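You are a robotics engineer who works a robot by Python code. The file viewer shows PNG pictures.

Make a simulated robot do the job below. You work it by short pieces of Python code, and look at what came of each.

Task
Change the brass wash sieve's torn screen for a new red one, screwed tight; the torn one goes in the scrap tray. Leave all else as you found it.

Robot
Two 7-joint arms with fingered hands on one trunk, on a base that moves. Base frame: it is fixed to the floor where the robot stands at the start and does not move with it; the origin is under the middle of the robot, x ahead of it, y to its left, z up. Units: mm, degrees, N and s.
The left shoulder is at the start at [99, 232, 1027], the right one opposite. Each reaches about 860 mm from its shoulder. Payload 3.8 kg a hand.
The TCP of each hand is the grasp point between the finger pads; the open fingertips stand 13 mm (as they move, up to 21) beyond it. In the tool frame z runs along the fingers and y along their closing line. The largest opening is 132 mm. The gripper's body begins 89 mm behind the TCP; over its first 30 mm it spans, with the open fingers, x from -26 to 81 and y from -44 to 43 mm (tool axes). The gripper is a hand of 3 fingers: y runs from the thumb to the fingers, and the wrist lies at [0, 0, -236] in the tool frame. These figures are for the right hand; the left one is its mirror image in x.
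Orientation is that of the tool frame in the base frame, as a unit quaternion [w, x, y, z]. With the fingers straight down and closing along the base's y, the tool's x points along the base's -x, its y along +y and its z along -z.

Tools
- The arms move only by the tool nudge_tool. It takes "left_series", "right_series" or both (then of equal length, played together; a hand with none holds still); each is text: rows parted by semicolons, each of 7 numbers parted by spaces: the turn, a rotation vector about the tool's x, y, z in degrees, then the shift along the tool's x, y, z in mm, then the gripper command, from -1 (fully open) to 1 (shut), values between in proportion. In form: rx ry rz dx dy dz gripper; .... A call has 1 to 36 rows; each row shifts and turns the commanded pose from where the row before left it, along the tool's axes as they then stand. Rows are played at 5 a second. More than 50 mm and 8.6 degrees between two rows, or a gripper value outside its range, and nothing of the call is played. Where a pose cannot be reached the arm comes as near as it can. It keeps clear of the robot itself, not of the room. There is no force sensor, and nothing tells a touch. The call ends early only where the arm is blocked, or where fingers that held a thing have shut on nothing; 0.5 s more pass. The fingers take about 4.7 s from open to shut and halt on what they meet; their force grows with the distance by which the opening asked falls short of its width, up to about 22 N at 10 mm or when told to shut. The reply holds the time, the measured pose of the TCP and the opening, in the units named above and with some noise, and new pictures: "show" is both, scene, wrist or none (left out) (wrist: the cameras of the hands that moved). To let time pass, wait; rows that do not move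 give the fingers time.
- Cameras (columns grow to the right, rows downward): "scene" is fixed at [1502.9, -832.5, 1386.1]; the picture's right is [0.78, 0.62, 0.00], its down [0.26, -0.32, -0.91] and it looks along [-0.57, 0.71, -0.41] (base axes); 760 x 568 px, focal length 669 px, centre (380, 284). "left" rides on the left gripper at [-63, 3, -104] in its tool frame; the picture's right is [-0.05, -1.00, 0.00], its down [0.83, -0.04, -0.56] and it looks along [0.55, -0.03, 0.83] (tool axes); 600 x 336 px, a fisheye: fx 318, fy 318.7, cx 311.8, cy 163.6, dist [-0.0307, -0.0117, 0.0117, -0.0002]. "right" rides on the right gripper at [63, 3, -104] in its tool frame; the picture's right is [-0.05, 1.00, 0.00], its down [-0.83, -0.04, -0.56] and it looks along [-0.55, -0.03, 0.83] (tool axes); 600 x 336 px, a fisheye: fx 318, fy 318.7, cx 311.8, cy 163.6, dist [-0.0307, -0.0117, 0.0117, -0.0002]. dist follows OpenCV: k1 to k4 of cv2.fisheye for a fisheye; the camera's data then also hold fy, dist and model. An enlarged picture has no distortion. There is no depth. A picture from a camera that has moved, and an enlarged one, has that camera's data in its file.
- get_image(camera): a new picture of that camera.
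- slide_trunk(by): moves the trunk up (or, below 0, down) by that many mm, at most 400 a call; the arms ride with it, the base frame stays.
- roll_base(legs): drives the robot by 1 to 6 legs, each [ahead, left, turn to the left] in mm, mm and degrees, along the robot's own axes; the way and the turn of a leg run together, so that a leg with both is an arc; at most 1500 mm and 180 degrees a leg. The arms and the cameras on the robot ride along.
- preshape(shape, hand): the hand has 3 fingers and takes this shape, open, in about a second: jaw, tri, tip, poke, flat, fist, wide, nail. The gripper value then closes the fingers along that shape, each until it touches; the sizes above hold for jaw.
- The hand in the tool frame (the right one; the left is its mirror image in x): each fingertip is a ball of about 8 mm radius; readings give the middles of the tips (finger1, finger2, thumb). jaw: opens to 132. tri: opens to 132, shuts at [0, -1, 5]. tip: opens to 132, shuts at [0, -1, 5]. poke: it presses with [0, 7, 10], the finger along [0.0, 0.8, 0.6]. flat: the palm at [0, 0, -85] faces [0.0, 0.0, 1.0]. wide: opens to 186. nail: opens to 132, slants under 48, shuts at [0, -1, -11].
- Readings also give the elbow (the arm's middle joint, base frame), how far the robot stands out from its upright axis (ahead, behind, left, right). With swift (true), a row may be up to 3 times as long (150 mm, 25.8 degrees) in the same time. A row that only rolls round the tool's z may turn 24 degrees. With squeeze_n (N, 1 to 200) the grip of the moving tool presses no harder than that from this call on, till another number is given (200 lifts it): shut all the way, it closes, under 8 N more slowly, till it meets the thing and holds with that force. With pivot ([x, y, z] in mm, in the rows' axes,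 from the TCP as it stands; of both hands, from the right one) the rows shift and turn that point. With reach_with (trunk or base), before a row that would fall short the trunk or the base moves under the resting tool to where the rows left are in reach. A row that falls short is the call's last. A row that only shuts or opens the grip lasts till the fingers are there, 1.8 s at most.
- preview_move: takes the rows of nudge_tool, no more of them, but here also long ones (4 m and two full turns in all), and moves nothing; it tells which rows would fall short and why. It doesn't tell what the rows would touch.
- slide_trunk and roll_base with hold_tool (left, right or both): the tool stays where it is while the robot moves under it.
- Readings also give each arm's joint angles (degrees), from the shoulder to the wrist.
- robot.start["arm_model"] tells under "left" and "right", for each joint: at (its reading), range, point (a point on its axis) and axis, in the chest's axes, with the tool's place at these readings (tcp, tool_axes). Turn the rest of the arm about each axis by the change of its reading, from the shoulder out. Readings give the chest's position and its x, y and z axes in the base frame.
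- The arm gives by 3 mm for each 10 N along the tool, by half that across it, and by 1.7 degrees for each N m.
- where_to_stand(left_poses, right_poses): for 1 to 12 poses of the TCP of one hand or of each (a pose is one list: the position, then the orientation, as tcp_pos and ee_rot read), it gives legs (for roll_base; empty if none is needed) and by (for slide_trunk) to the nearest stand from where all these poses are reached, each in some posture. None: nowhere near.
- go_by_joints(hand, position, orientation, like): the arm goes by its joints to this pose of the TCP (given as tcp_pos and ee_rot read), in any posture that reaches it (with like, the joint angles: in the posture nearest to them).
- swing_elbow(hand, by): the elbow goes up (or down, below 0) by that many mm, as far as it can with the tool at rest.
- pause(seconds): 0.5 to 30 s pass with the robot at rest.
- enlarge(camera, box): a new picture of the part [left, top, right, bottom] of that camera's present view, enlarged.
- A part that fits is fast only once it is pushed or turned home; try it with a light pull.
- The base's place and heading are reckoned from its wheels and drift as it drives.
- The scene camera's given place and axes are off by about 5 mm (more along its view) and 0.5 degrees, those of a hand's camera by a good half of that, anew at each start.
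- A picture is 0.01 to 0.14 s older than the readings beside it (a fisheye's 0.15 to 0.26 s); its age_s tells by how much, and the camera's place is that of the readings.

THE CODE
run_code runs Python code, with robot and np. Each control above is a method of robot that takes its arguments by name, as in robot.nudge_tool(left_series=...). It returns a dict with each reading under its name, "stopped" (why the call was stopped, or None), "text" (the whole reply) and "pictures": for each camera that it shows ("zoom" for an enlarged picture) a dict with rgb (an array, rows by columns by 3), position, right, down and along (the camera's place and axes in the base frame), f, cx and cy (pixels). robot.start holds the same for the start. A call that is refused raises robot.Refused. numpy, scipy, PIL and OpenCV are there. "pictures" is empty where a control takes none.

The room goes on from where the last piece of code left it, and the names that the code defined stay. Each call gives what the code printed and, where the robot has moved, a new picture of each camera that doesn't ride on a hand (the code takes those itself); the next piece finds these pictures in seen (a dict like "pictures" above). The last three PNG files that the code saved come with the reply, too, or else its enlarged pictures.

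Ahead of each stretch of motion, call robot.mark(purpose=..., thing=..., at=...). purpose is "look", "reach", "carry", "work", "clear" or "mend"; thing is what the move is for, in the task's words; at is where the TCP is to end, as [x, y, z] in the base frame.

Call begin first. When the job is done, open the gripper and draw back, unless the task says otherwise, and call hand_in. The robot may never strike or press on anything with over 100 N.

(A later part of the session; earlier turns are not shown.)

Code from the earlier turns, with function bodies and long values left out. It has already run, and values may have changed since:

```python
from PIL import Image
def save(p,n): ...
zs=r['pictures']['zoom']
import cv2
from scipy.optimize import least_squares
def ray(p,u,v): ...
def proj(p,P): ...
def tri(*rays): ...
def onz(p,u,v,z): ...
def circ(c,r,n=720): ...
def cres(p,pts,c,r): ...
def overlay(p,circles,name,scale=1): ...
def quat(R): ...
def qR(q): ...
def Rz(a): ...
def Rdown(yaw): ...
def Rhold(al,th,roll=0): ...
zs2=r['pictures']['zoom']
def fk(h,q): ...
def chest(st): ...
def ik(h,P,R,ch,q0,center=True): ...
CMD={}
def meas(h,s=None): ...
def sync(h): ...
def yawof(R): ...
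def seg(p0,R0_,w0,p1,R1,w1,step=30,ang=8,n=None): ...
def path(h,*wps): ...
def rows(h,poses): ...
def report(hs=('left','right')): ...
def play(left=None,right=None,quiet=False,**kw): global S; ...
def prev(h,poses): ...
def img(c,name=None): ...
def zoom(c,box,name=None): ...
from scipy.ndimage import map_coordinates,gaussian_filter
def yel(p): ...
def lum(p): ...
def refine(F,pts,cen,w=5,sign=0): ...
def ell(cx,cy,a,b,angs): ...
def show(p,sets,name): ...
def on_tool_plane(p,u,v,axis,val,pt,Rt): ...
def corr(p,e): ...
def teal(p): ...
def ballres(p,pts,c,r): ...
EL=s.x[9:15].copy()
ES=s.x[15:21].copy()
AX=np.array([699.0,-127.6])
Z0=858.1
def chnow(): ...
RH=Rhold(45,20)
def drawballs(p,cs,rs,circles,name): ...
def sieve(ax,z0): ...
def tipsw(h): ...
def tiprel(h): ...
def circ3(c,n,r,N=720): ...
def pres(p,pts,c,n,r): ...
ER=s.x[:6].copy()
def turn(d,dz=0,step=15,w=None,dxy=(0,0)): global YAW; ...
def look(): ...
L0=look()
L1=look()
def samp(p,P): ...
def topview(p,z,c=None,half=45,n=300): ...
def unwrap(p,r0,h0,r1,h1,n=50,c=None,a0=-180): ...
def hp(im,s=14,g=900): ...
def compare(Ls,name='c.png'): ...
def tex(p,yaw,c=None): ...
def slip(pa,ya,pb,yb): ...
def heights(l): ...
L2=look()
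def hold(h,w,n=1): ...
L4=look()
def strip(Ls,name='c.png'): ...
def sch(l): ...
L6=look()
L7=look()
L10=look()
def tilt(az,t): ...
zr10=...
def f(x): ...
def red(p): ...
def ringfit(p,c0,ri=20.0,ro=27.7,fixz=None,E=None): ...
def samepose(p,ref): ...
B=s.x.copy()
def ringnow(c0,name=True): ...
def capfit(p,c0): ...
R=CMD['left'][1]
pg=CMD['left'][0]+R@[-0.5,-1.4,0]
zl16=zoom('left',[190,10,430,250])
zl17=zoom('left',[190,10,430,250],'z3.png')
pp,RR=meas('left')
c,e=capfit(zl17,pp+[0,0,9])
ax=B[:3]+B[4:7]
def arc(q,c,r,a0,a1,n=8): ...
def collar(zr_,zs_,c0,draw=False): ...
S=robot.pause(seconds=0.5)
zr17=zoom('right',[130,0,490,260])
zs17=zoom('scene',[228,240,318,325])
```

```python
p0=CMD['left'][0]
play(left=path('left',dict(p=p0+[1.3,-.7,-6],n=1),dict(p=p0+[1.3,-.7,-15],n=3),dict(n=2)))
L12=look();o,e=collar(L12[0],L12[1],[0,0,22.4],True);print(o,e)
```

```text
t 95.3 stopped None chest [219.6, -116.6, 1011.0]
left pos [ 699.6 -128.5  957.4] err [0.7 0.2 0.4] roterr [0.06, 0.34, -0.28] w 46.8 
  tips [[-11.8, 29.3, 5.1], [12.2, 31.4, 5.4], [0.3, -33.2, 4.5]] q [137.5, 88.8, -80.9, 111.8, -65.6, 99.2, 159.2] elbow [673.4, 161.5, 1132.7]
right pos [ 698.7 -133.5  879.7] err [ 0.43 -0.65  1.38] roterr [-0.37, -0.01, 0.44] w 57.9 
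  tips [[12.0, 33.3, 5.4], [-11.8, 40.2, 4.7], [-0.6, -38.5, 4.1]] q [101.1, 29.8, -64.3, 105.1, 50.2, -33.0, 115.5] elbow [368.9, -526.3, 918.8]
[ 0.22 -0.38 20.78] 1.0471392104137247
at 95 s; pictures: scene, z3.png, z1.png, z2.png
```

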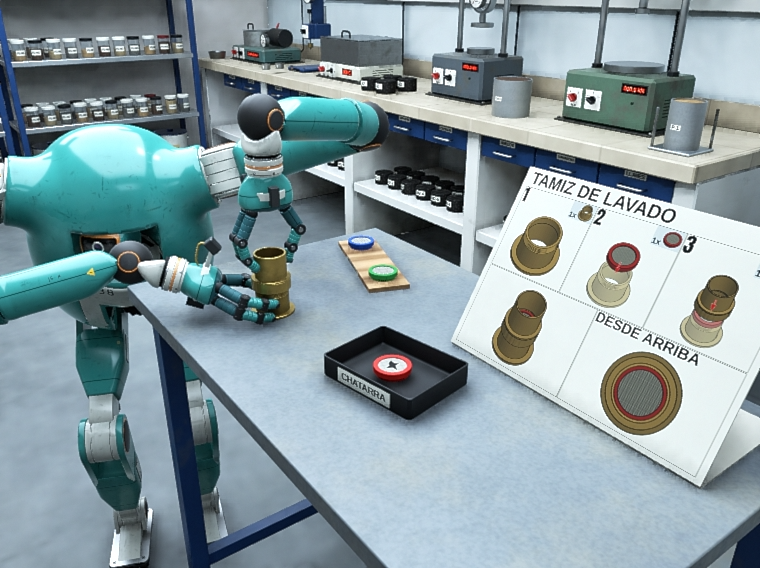

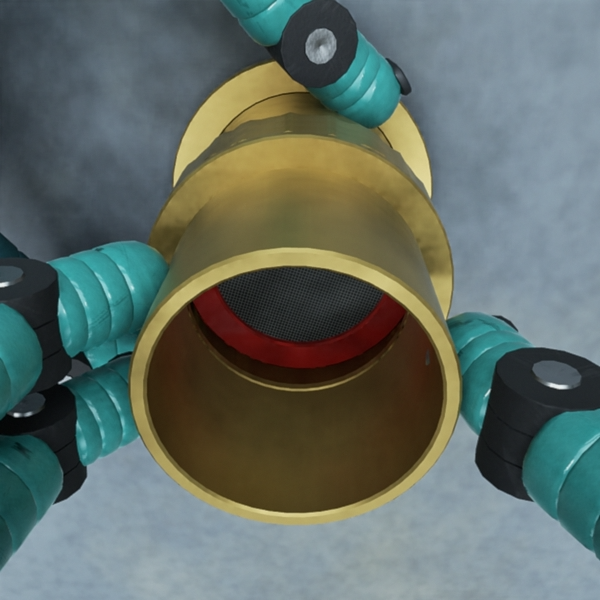

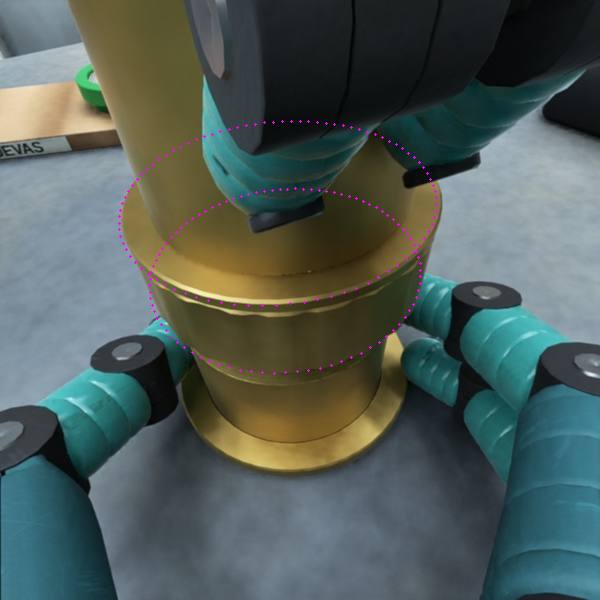

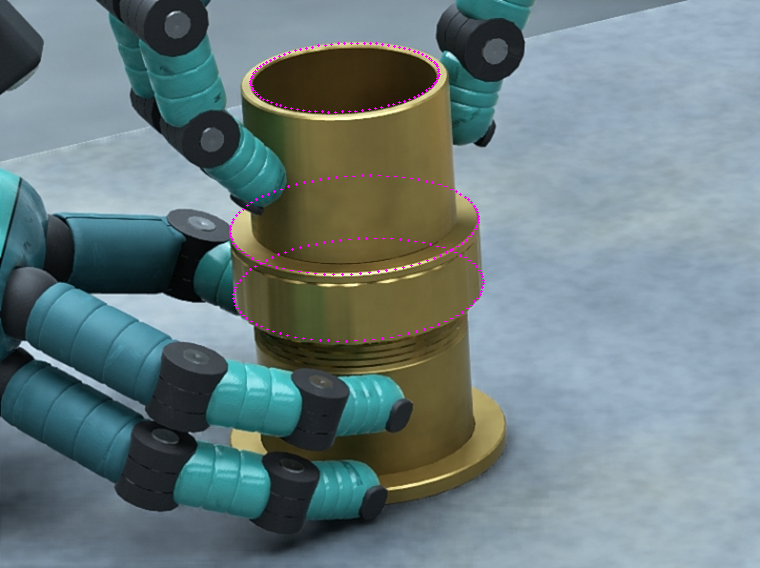

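```python
print(sch(L12))
p0=CMD['left'][0]
robot.mark(purpose='work',thing='top of the brass wash sieve (screw on)',at=(p0+[0,0,-7]).tolist())
play(left=path('left',dict(p=p0+[-.4,.5,-4.5],n=2),dict(n=1)))
L13=look();print(sch(L13),collar(L13[0],L13[1],[0,0,18]))
if sch(L13)[2]<61:
    play(left=turn(-160,-1.6,step=12,dxy=(0,.6)))
    L14=look();print(sch(L14),collar(L14[0],L14[1],[0,0,17]))
```

```text
(np.float64(270.4), np.float64(486.7), np.float64(62.69))
t 96.0 stopped None chest [219.5, -116.5, 1011.0]
left pos [ 699.6 -126.9  952.9] err [1.1 1.3 0.4] roterr [0.04, 0.23, -0.28] w 46.8 
  tips [[-11.8, 29.3, 5.1], [12.2, 31.4, 5.4], [0.3, -33.2, 4.5]] q [137.1, 89.1, -81.0, 112.5, -65.8, 98.6, 159.3] elbow [673.4, 162.9, 1132.8]
right pos [ 698.7 -133.4  879.7] err [ 0.43 -0.55  1.38] roterr [-0.37, -0.01, 0.44] w 57.9 
  tips [[12.0, 33.3, 5.4], [-11.8, 40.2, 4.7], [-0.6, -38.5, 4.1]] q [101.1, 29.8, -64.3, 105.1, 50.2, -33.0, 115.5] elbow [368.9, -526.3, 918.8]
(np.float64(280.2), np.float64(486.6), np.float64(59.8)) (array([ 0.07,  0.31, 19.2 ]), np.float64(1.7753385574900065))
t 99.2 stopped None chest [218.8, -116.6, 1013.5]
left pos [ 701.5 -128.   951.3] err [ 3.  -0.4  0.4] roterr [0.11, 0.11, 0.11] w 46.7 
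  tips [[-11.8, 29.3, 5.1], [12.2, 31.4, 5.4], [0.3, -33.2, 4.5]] q [128.2, 88.1, -70.2, 112.3, -67.6, 101.7, 0.9] elbow [679.5, 158.2, 1115.7]
right pos [ 698.6 -133.4  879.7] err [ 0.33 -0.55  1.38] roterr [-0.27, -0.08, 0.33] w 57.9 
  tips [[12.0, 33.3, 5.4], [-12.5, 40.1, 6.2], [-0.1, -37.4, 3.9]] q [100.9, 29.7, -64.3, 105.1, 49.8, -33.1, 115.7] elbow [365.7, -530.9, 917.2]
(np.float64(283.5), np.float64(486.9), np.float64(58.97)) (array([-0.21, -0.21, 16.7 ]), np.float64(1.0629901102090786))
at 99 s; pictures: scene, z1.png, z3.png, z2.png
```

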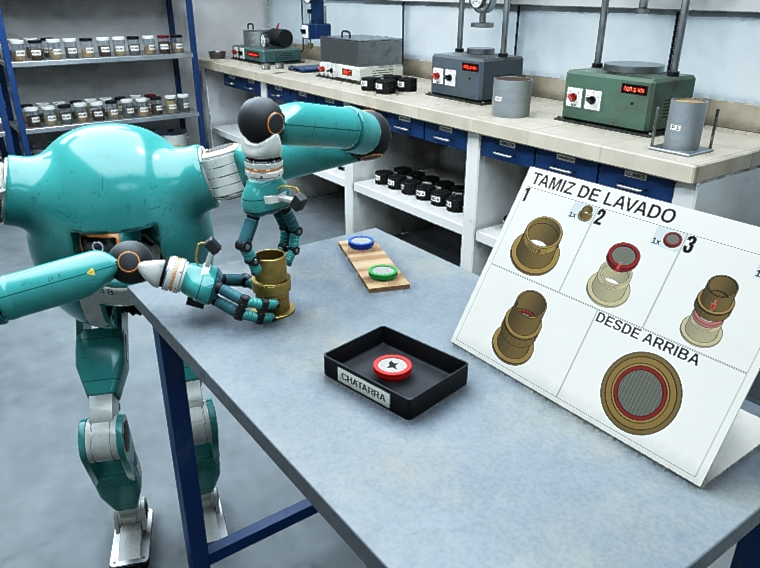

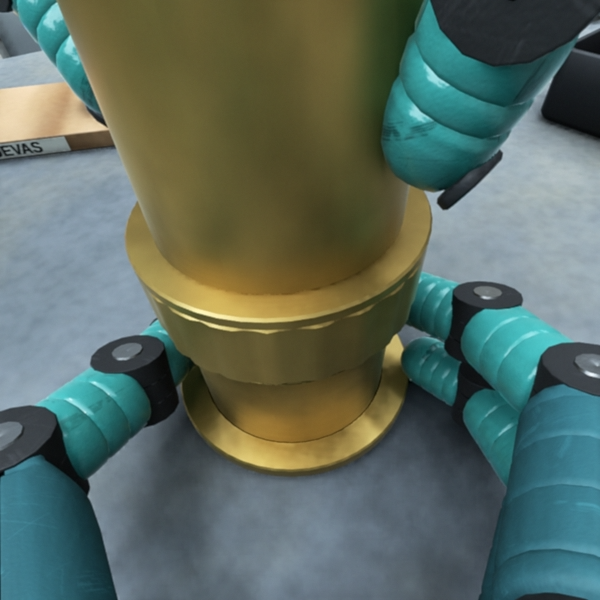

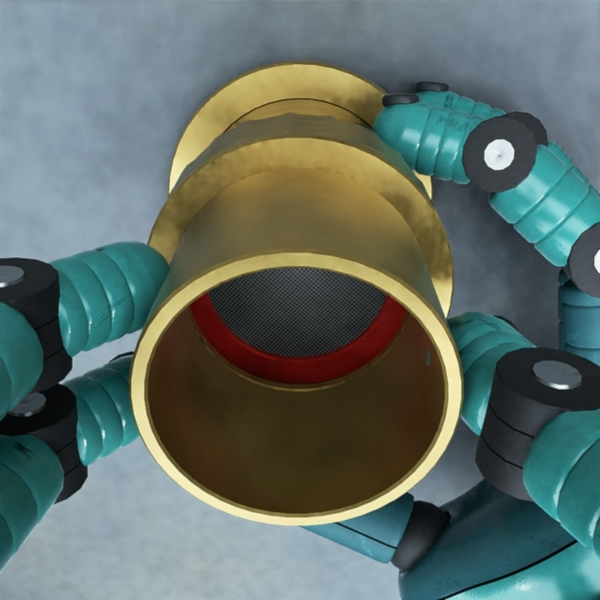

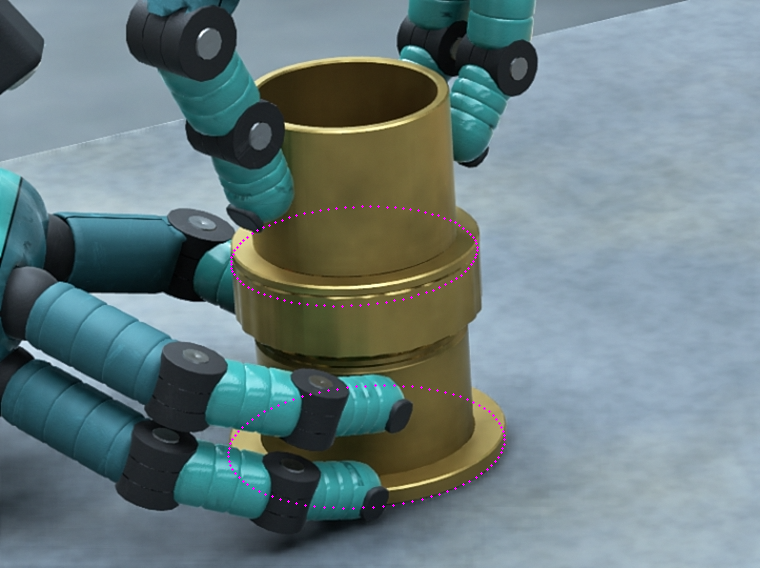

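```python
play(left=turn(-160,-0.9,step=16,dxy=(-.2,.6)),quiet=True)
L=look();print(sch(L),CMD['left'][0],meas('left')[0])
for k in range(2):
    P=hold('left',64)+turn(320,2.0,step=23,w=64)
    P+=[(P[-1][0],P[-1][1],0)]*2
    play(left=P,quiet=True)
    if S['stopped'] or not 43<S['left_gripper_width']<52: break
    play(left=turn(-320,-2.4,step=16),quiet=True)
    h0=sch(L)[2];L=look();print(sch(L))
    if S['stopped'] or abs(h0-sch(L)[2]-1.8)>.5: break
report();tiprel('right');L15=L
```

```text
(np.float64(286.5), np.float64(486.9), np.float64(58.08)) [ 698.3 -127.   950. ] [ 699.  -127.7  951.3]
(np.float64(293.0), np.float64(486.8), np.float64(56.18))
(np.float64(298.8), np.float64(486.6), np.float64(54.46))
t 121.9 stopped None chest [219.6, -116.5, 1012.7]
left pos [ 700.2 -126.   948.2] err [ 1.9  1.  -1. ] roterr [-0.25, 0.07, -0.08] w 47.9 
  tips [[-12.4, 30.9, 4.1], [12.2, 31.4, 5.4], [0.1, -32.4, 3.4]] q [119.1, 87.2, -59.0, 113.1, -69.3, 104.6, -157.6] elbow [685.4, 161.0, 1098.4]
right pos [ 698.  -132.9  881. ] err [-0.27 -0.05  2.68] roterr [-0.27, -0.08, 0.33] w 57.8 
  tips [[12.0, 33.3, 5.4], [-12.5, 40.1, 6.2], [-0.1, -37.4, 3.9]] q [100.9, 29.7, -64.3, 105.2, 49.8, -33.1, 115.6] elbow [368.3, -529.7, 916.1]
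right tip r [36.58 43.27 34.39] h [32.45  9.2  21.3 ]
at 122 s; pictures: scene, z1.png, z3.png, z2.png
```

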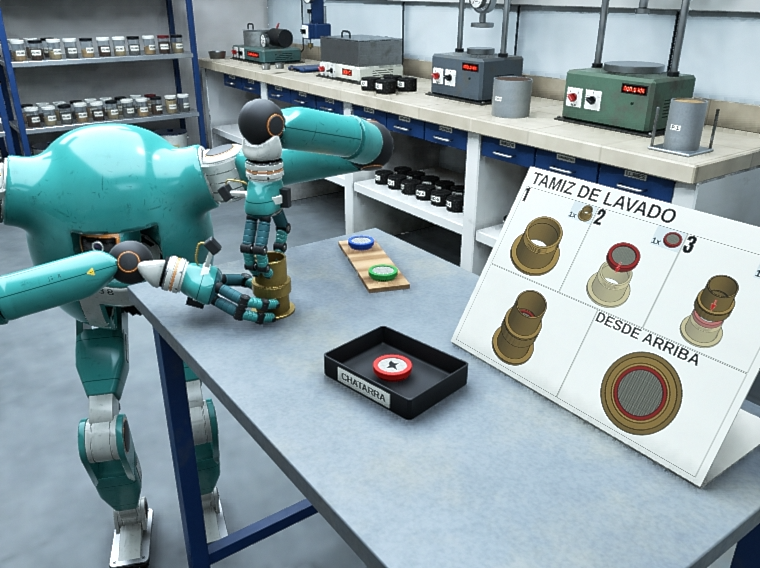

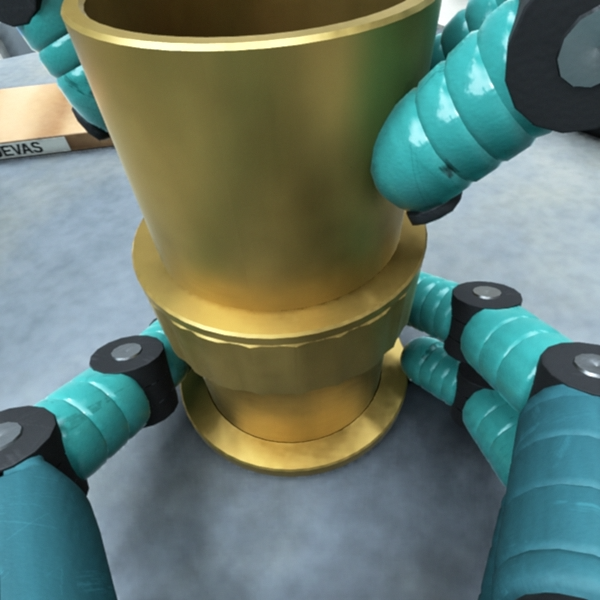

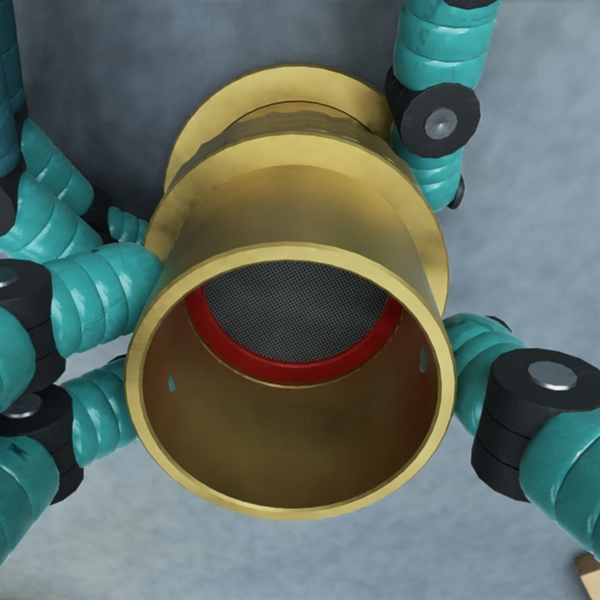

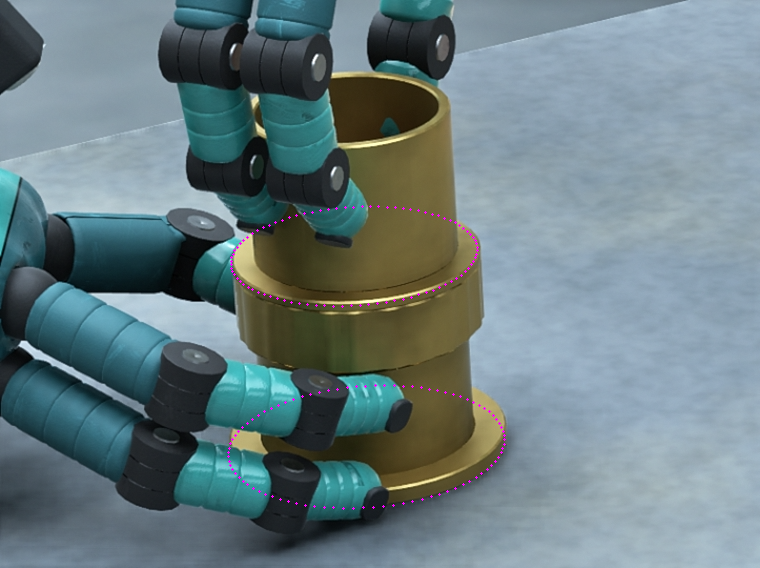

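```python
def hpf(im,s1=1.3,s2=12):
    a=np.log(im.astype(float).mean(2)+10);return (gaussian_filter(a,s1)-gaussian_filter(a,(s1,s2))).astype(np.float32)
def shift(A,B_,half=70,rng=90,m_=3):
    m=cv2.matchTemplate(B_[:,450-half-rng:450+half+rng],A[m_:-m_,450-half:450+half],cv2.TM_CCOEFF_NORMED);i=np.unravel_index(m.argmax(),m.shape)
    return round(float((i[1]-rng)*.4),1),round(float(m.max()),2)
def flange(l): return hpf(unwrap(corr(samepose(l[0],zr10),ER),30.3,5.6,36.5,5.6,30,c=B[:2]+[0,.8],a0=-315))
def mesh(l):
    a=topview(corr(l[2],EL),Z0+54,half=20,n=400).astype(float)
    m=((a[...,0]-a[...,2])<12)&(a.mean(2)<130);m=cv2.erode(m.astype(np.uint8),np.ones((9,9)))
    g=a.mean(2);g=(g-gaussian_filter(g,5))*gaussian_filter(m.astype(float),5)
    F=np.abs(np.fft.fftshift(np.fft.fft2(g,(1600,1600))));Y,X=np.mgrid[-800:800,-800:800];F[np.hypot(X,Y)<130]=0
    i=np.unravel_index(F.argmax(),F.shape);return round(float(np.degrees(np.arctan2(-Y[i],X[i]))%90),1),round(float(np.hypot(X[i],Y[i])))
def shoulder(l):
    # top's shoulder, in the hand's own frame
    q=corr(samepose(l[2],L0[2]),EL);return hpf(unwrap(q,28.6,58,32.3,58,24,c=AX+[.5,.5],a0=-340))
P=hold('left',64)+turn(220,1.0,step=22,w=64,dxy=(-.3,0))
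P+=[(P[-1][0],P[-1][1],0)]*2
play(left=P,quiet=True)
La=look()
P=turn(-105,-0.7,step=13);play(left=P+[P[-1]]*2)
Lb=look()
for l in (L0,L1,L2,L4,L7,L13,L14,L15,La,Lb): print(sch(l)[2],'mesh',mesh(l),'flange',shift(flange(L0),flange(l)))
print('slip',shift(shoulder(La),shoulder(Lb),100,90),shift(shoulder(L0),shoulder(L1),100,90),shift(shoulder(L0),shoulder(L2),100,90))
Image.fromarray(np.clip(128+1500*np.vstack([flange(l) for l in (L0,L1,L2,L7,L15,La,Lb)]+[shoulder(l) for l in (L0,L1,L2,La,Lb)])[:,225:675],0,255).astype(np.uint8)).resize((900,660)).save('z3.png')
```

```text
t 129.2 stopped None chest [219.5, -116.6, 1012.6]
left pos [ 699.9 -128.   949. ] err [ 1.9 -1.  -0.5] roterr [0.06, -0.15, 0.08] w 46.3 
  tips [[-12.1, 30.6, 5.0], [11.4, 29.8, 5.0], [0.1, -33.2, 4.0]] q [126.0, 88.1, -67.8, 113.0, -68.4, 101.9, -43.5] elbow [678.3, 160.3, 1112.2]
right pos [ 698. -133.  881.] err [-0.27 -0.15  2.68] roterr [-0.27, -0.08, 0.33] w 57.8 
  tips [[12.0, 33.3, 5.4], [-12.5, 40.1, 6.2], [-0.1, -37.4, 3.9]] q [100.9, 29.7, -64.3, 105.1, 49.8, -33.1, 115.7] elbow [368.3, -529.7, 916.1]
53.78 mesh (83.2, 221) flange (0.0, 1.0)
54.07 mesh (84.3, 222) flange (-0.4, 0.51)
55.53 mesh (83.8, 221) flange (-0.8, 0.67)
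57.35 mesh (87.7, 221) flange (-2.4, 0.46)
59.12 mesh (85.1, 221) flange (0.0, 0.76)
59.8 mesh (53.9, 224) flange (-14.4, 0.45)
58.97 mesh (50.7, 222) flange (-14.0, 0.49)
54.46 mesh (51.6, 222) flange (0.8, 0.59)
54.46 mesh (53.4, 218) flange (0.4, 0.44)
53.89 mesh (53.2, 222) flange (-0.8, 0.5)
slip (26.0, 0.37) (36.0, 0.55) (24.4, 0.61)
at 129 s; pictures: scene, z1.png, z2.png, z3.png
```

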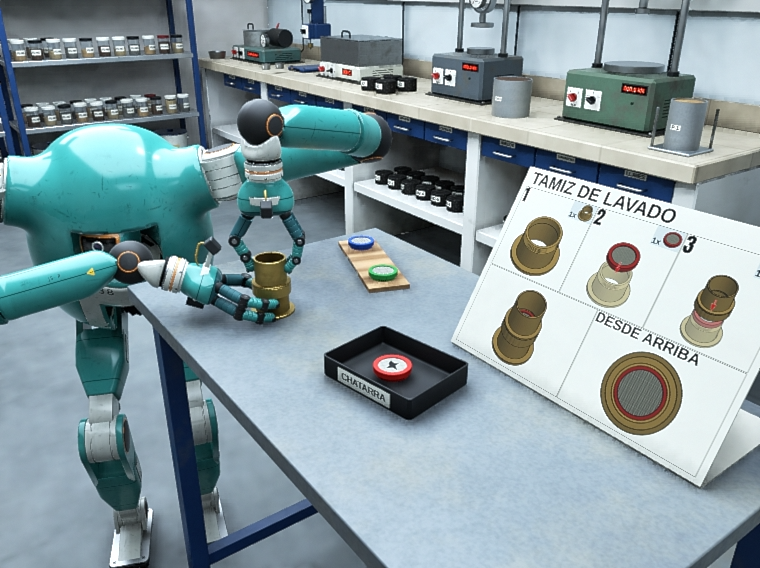

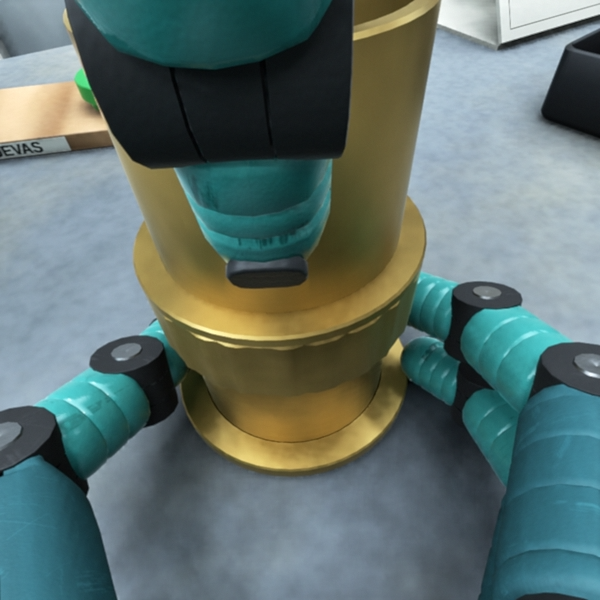

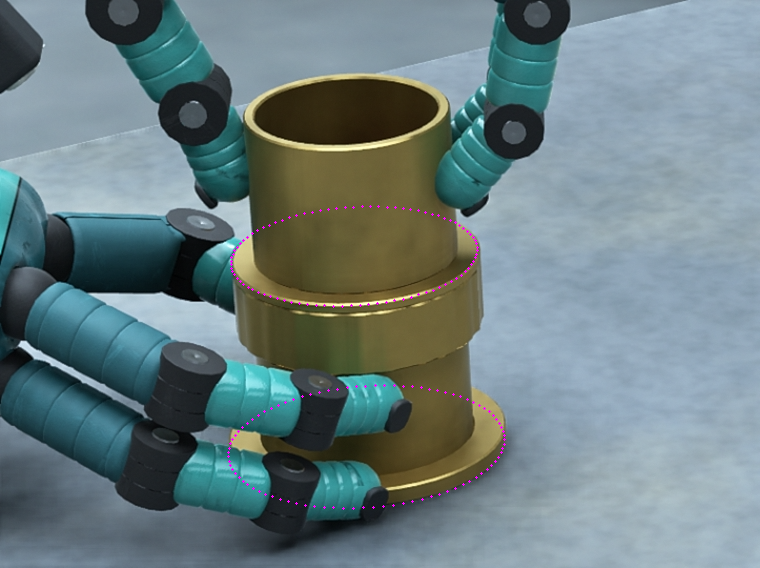

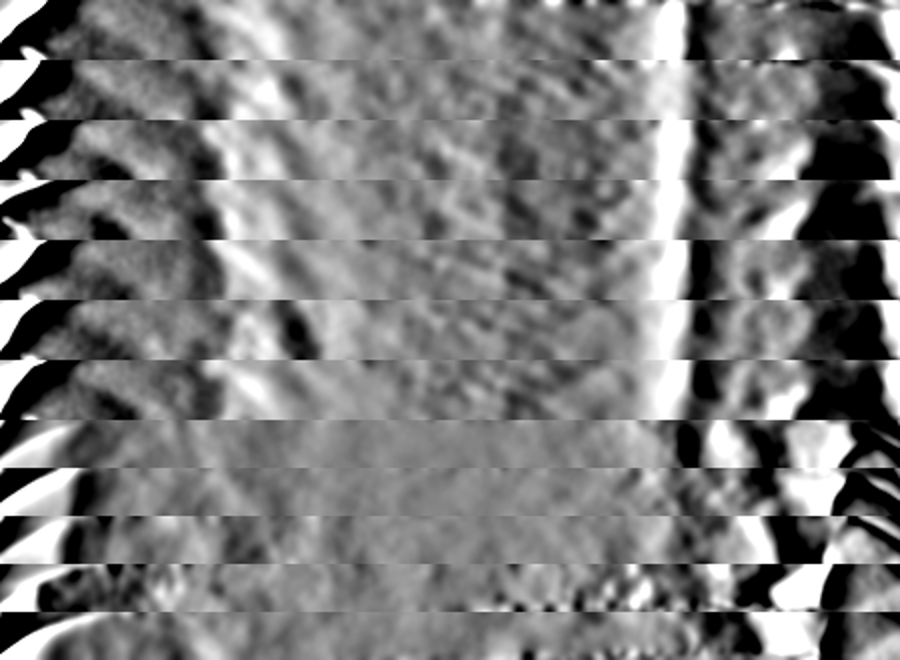

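```python
def big(): return zoom('scene',[245,250,299,304])
def capstrip(z):
    q=corr(z,ES);c=B[:2]+B[4:6]+[-.3,0]
    return np.vstack([unwrap(q,27.5,97,27.5,60,150,c=c,a0=-221),unwrap(q,33.5,60,33.5,36,120,c=c,a0=-221)])[:,240:660]
Zb=big()
P=turn(-35,-0.2,step=6);play(left=P+[P[-1]]*2)
Lc=look();Zc=big();print(sch(Lc),mesh(Lc))
def showstrips(Zs,name='z3.png'):
    a=np.hstack([capstrip(z) for z in Zs]).astype(float);a=np.clip((a-a.mean((0,1)))*2.2+128,0,255).astype(np.uint8)
    Image.fromarray(a).save(name)
showstrips([zs,Zb,Zc])
```

```text
t 131.0 stopped None chest [219.5, -116.6, 1012.6]
left pos [ 700.2 -127.3  947.3] err [ 2.2 -0.3 -2. ] roterr [0.18, -0.15, 0.14] w 46.3 
  tips [[-12.1, 30.6, 5.0], [11.4, 29.8, 5.0], [0.1, -33.2, 4.0]] q [122.5, 87.3, -63.4, 112.8, -68.8, 103.5, -77.9] elbow [684.1, 159.1, 1106.0]
right pos [ 697.9 -132.8  881. ] err [-0.37  0.05  2.68] roterr [-0.32, -0.03, 0.14] w 57.8 
  tips [[12.0, 33.3, 5.4], [-12.5, 40.1, 6.2], [-0.2, -38.9, 4.8]] q [100.9, 29.6, -64.2, 105.2, 49.7, -33.3, 115.8] elbow [368.3, -529.7, 916.1]
(np.float64(300.7), np.float64(485.9), np.float64(53.7)) (52.0, 221)
at 131 s; pictures: scene, z1.png, z2.png, z3.png
```

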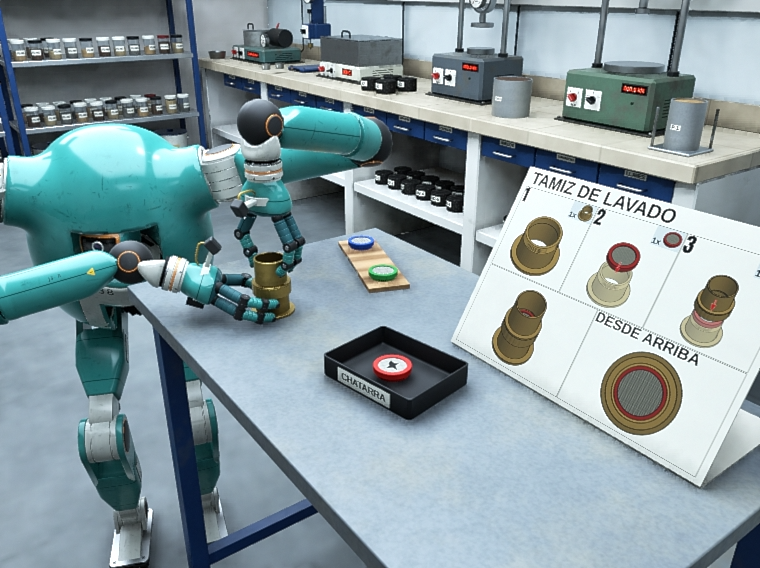

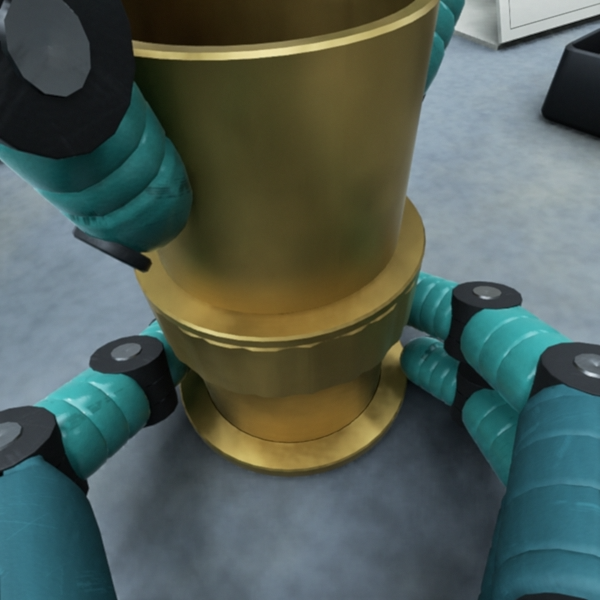

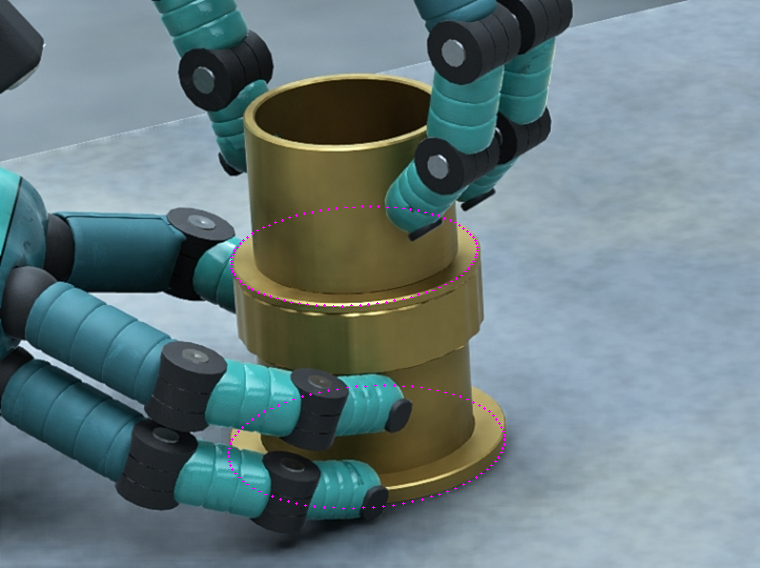

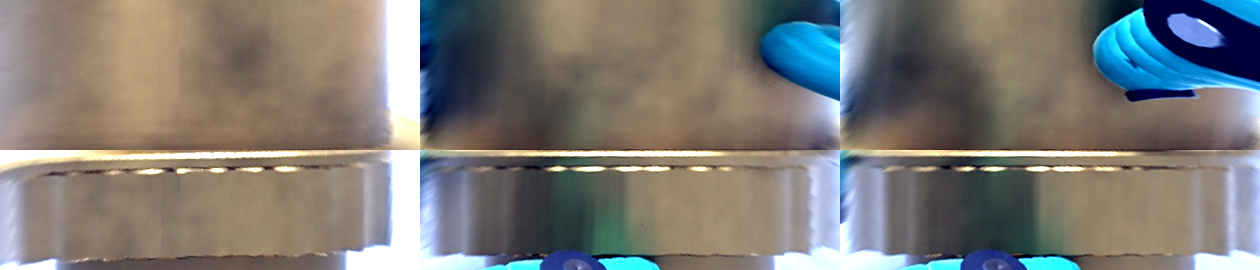

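```python
P=turn(-25,0,step=5);play(left=P+[P[-1]]*2)
Ld=look();Zd=big();print(sch(Ld),mesh(Ld))
showstrips([Zb,Zc,Zd],'z2.png')
Image.fromarray(np.vstack([np.hstack([l[2]['rgb'][50:540,90:500] for l in (Lb,Lc,Ld)]),np.hstack([l[0]['rgb'][0:490,70:480] for l in (Lb,Lc,Ld)])])).save('z3.png')
```

```text
t 132.5 stopped None chest [219.7, -116.7, 1011.9]
left pos [ 701.1 -126.8  948.1] err [ 3.1  0.2 -1.2] roterr [-0.16, 0.02, 0.14] w 46.3 
  tips [[-12.1, 30.6, 5.0], [11.9, 30.0, 5.6], [0.1, -33.2, 4.0]] q [122.0, 87.6, -62.7, 112.7, -68.8, 103.7, -103.0] elbow [683.6, 159.5, 1100.3]
right pos [ 697.8 -133.3  881.1] err [-0.47 -0.45  2.78] roterr [-0.35, -0.04, -0.0] w 57.8 
  tips [[12.0, 33.3, 5.4], [-11.8, 39.1, 5.9], [-0.2, -38.9, 4.8]] q [100.9, 29.7, -64.1, 105.3, 49.7, -33.5, 115.9] elbow [367.4, -531.4, 918.2]
(np.float64(301.6), np.float64(486.7), np.float64(53.66)) (34.9, 222)
at 133 s; pictures: scene, z1.png, z2.png, z3.png
```

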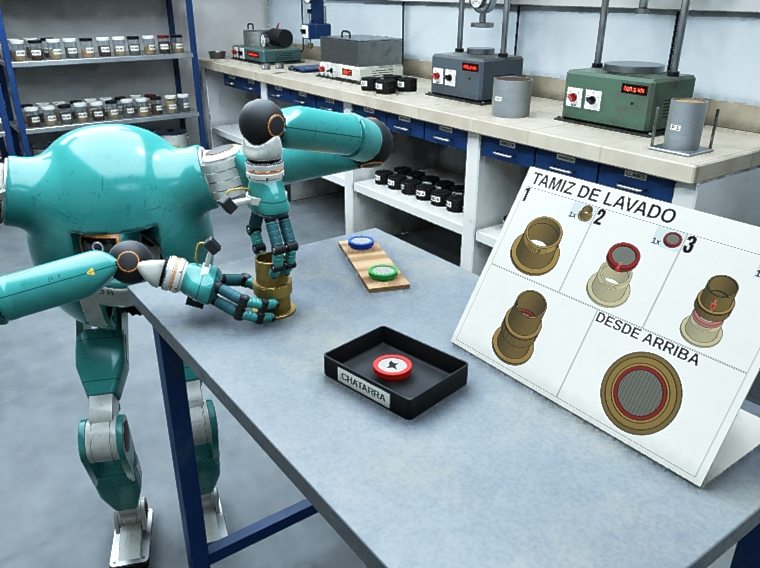

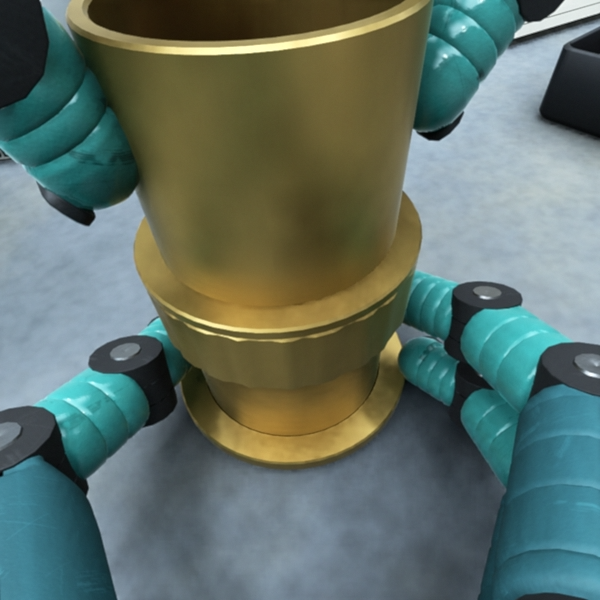

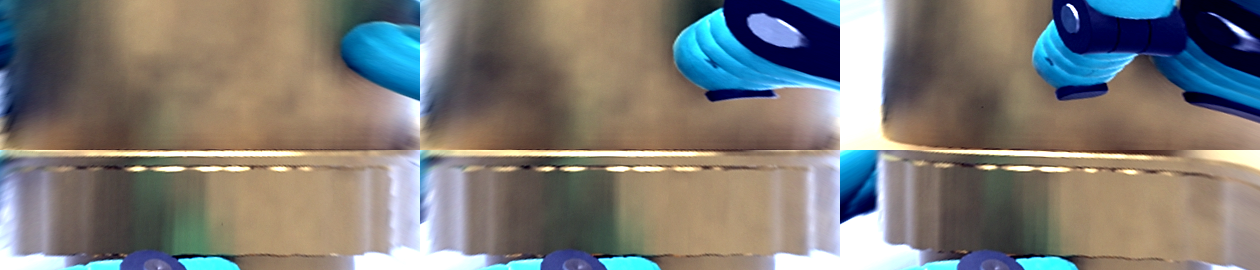

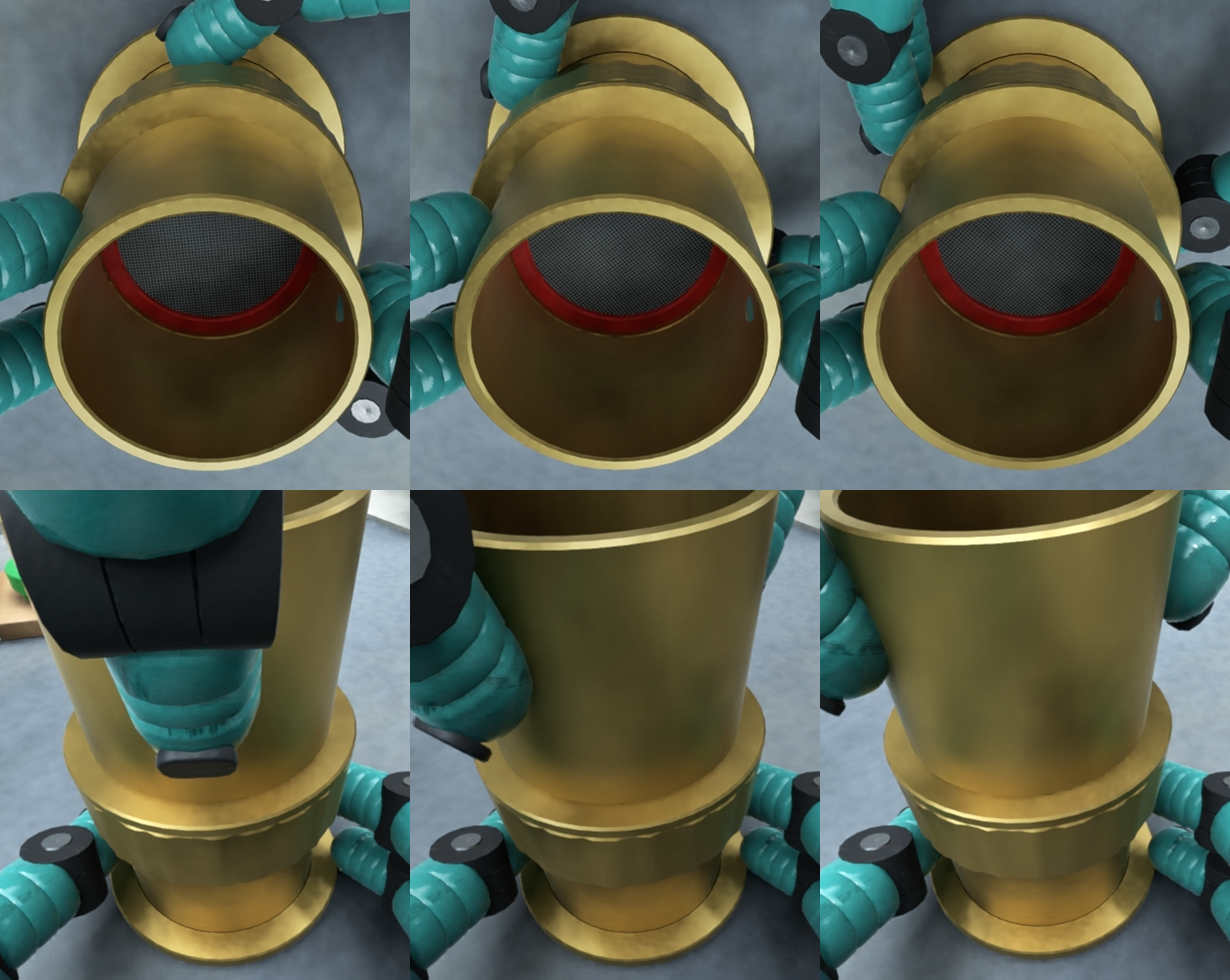

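```python
pL=CMD['left'][0];pR=CMD['right'][0]
PL=path('left',dict(w=72,n=1),dict(p=pL+[1,0,30],w=80,n=2),dict(p=pL+[-5,10,70],w=100,n=2),dict(p=pL+[-40,70,105],w=132,n=5))
PR=path('right',dict(w=56,n=1),dict(w=88,n=2),dict(w=88,n=3),dict(p=pR+[0,0,5]-8*RH[:,2],w=100,n=1),dict(p=pR+[0,0,10]-60*RH[:,2],w=132,n=3),dict(p=pR+[0,0,45]-140*RH[:,2],n=3))
PL=path('left',dict(w=72,n=1),dict(p=pL+[1,0,30],w=72,n=3),dict(p=pL+[-5,10,70],w=100,n=3),dict(p=pL+[-40,70,100],w=132,n=6))
print(len(PL),len(PR))
t=robot.preview_move(left_series=rows('left',PL),right_series=rows('right',PR))['text'];print(t)
if t.startswith('every'):
    robot.mark(purpose='clear',thing='brass wash sieve',at=PL[-1][0].tolist())
    play(left=PL[:1],quiet=True)
    play(right=hold('right',88),quiet=True)
    print(S['left_gripper_width'],S['right_gripper_width'],S['right_fingertips'])
    if S['left_gripper_width']>64 and S['right_gripper_width']>80:
        PL=path('left',dict(p=pL+[1,0,30],w=72,n=2),dict(p=pL+[-5,10,70],w=132,n=2),dict(p=pL+[-40,70,100],n=4))
        PR=path('right',dict(p=pR+[0,0,5]-8*RH[:,2],w=132,n=1),dict(p=pR+[0,0,10]-60*RH[:,2],n=3),dict(p=pR+[0,0,45]-140*RH[:,2],n=4))
        play(left=PL,right=PR)
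        S=robot.pause(seconds=1)
        ze=zoom('scene',[225,240,325,330],'z1.png');print(sch((0,ze)))
        ze2=zoom('scene',[240,270,304,324]);Image.fromarray(np.hstack([zs2['rgb'][:,130:650],ze2['rgb'][:,130:660]])).save('z1.png')
        a=img('left');b=img('right');Image.fromarray(np.vstack([a['rgb'],b['rgb']])).save('z2.png')
        zoom('scene',[230,215,490,430],'z3.png')
```

```text
13 13
every row is in reach
left fingertips at the last pose, as now bent (base frame): [[685.0, -76.0, 1044.0], [692.0, -53.0, 1044.0], [627.0, -48.0, 1045.0]]
right fingertips at the last pose, as now bent (base frame): [[635.0, -243.0, 982.0], [634.0, -253.0, 959.0], [580.0, -196.0, 971.0]]
71.5 91.1 [[11.8, 51.9, 5.3], [-12.5, 57.1, 4.9], [0.2, -52.9, 3.9]]
t 137.4 stopped None chest [219.9, -116.5, 1012.8]
left pos [ 659.3  -57.4 1047.7] err [ 1.3 -0.4 -1.6] roterr [-0.12, 0.34, 0.05] w 132.0 
  tips [[-12.3, 74.0, 5.1], [12.2, 73.7, 5.2], [-0.1, -74.8, 3.3]] q [141.6, 96.8, -66.7, 113.8, -54.6, 115.1, -102.5] elbow [644.9, 207.1, 1140.1]
right pos [ 605.3 -226.5  972. ] err [ 0.05 -0.62  0.8 ] roterr [-0.18, 0.13, 0.29] w 132.2 
  tips [[11.2, 74.1, 6.0], [-11.8, 73.8, 5.1], [0.9, -74.4, 3.7]] q [104.9, 55.5, -56.5, 127.0, 68.0, -34.9, 116.0] elbow [278.1, -621.3, 994.6]
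(np.float64(301.4), np.float64(486.9), np.float64(53.75))
at 138 s; pictures: scene, z1.png, z2.png, z3.png
```

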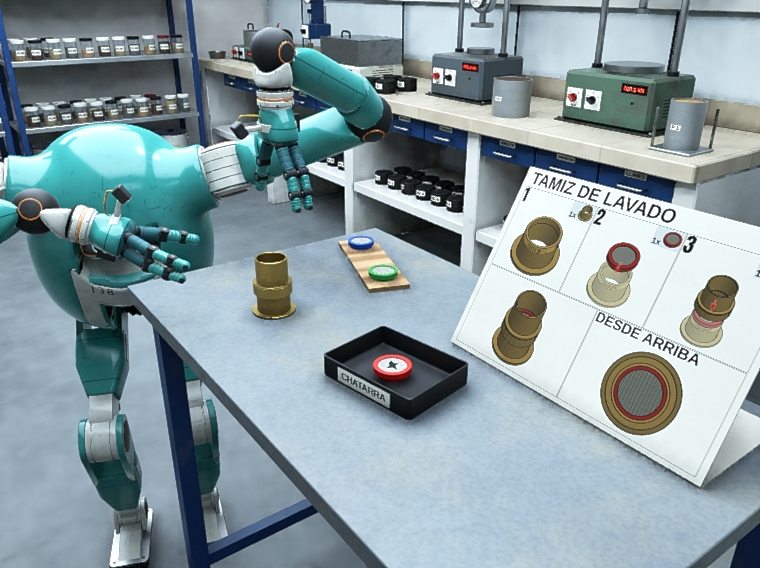

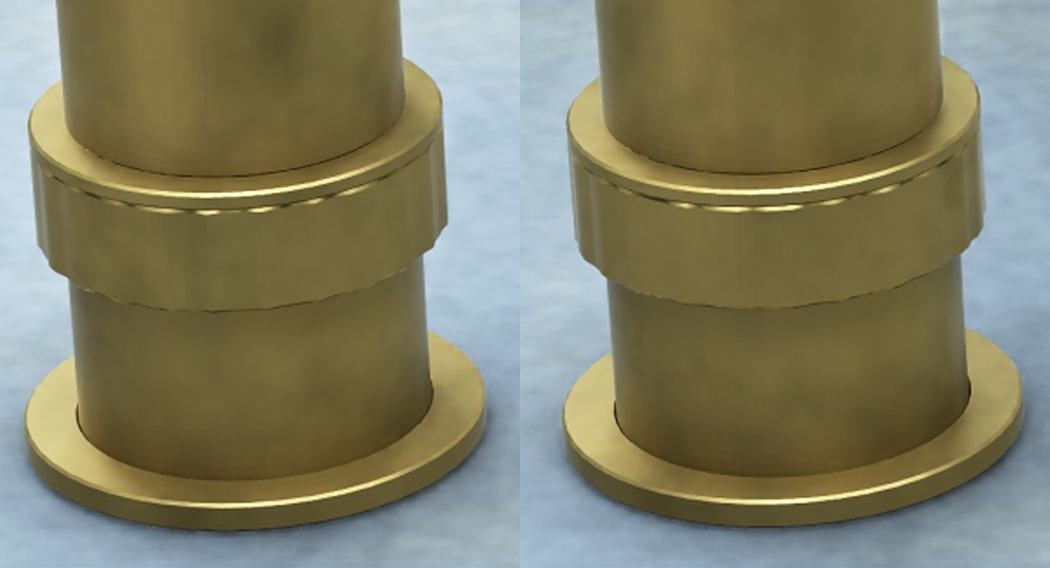

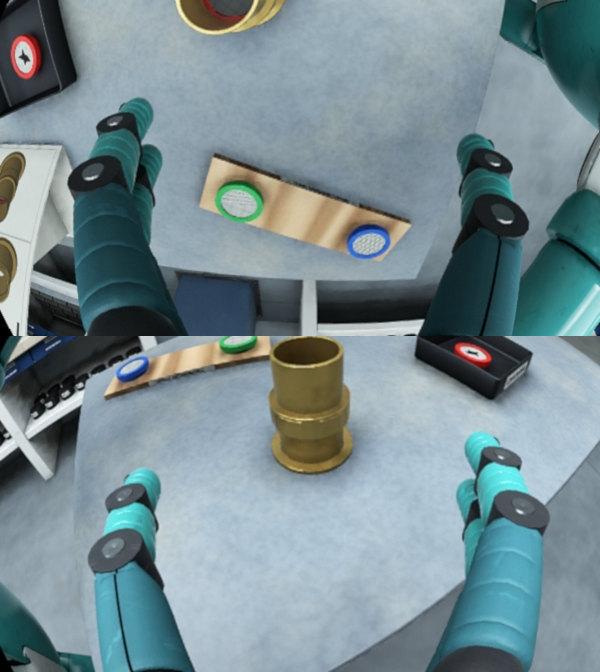

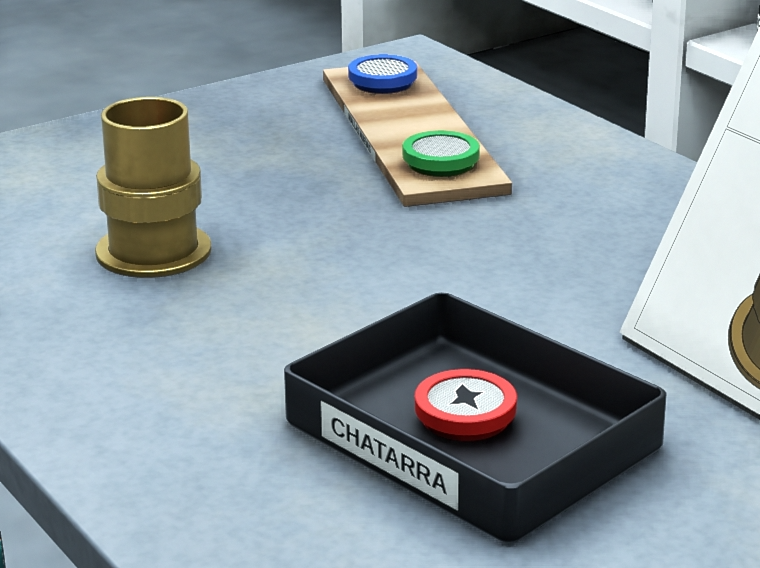

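Request:
hand_in()

```text
Handed in.
```

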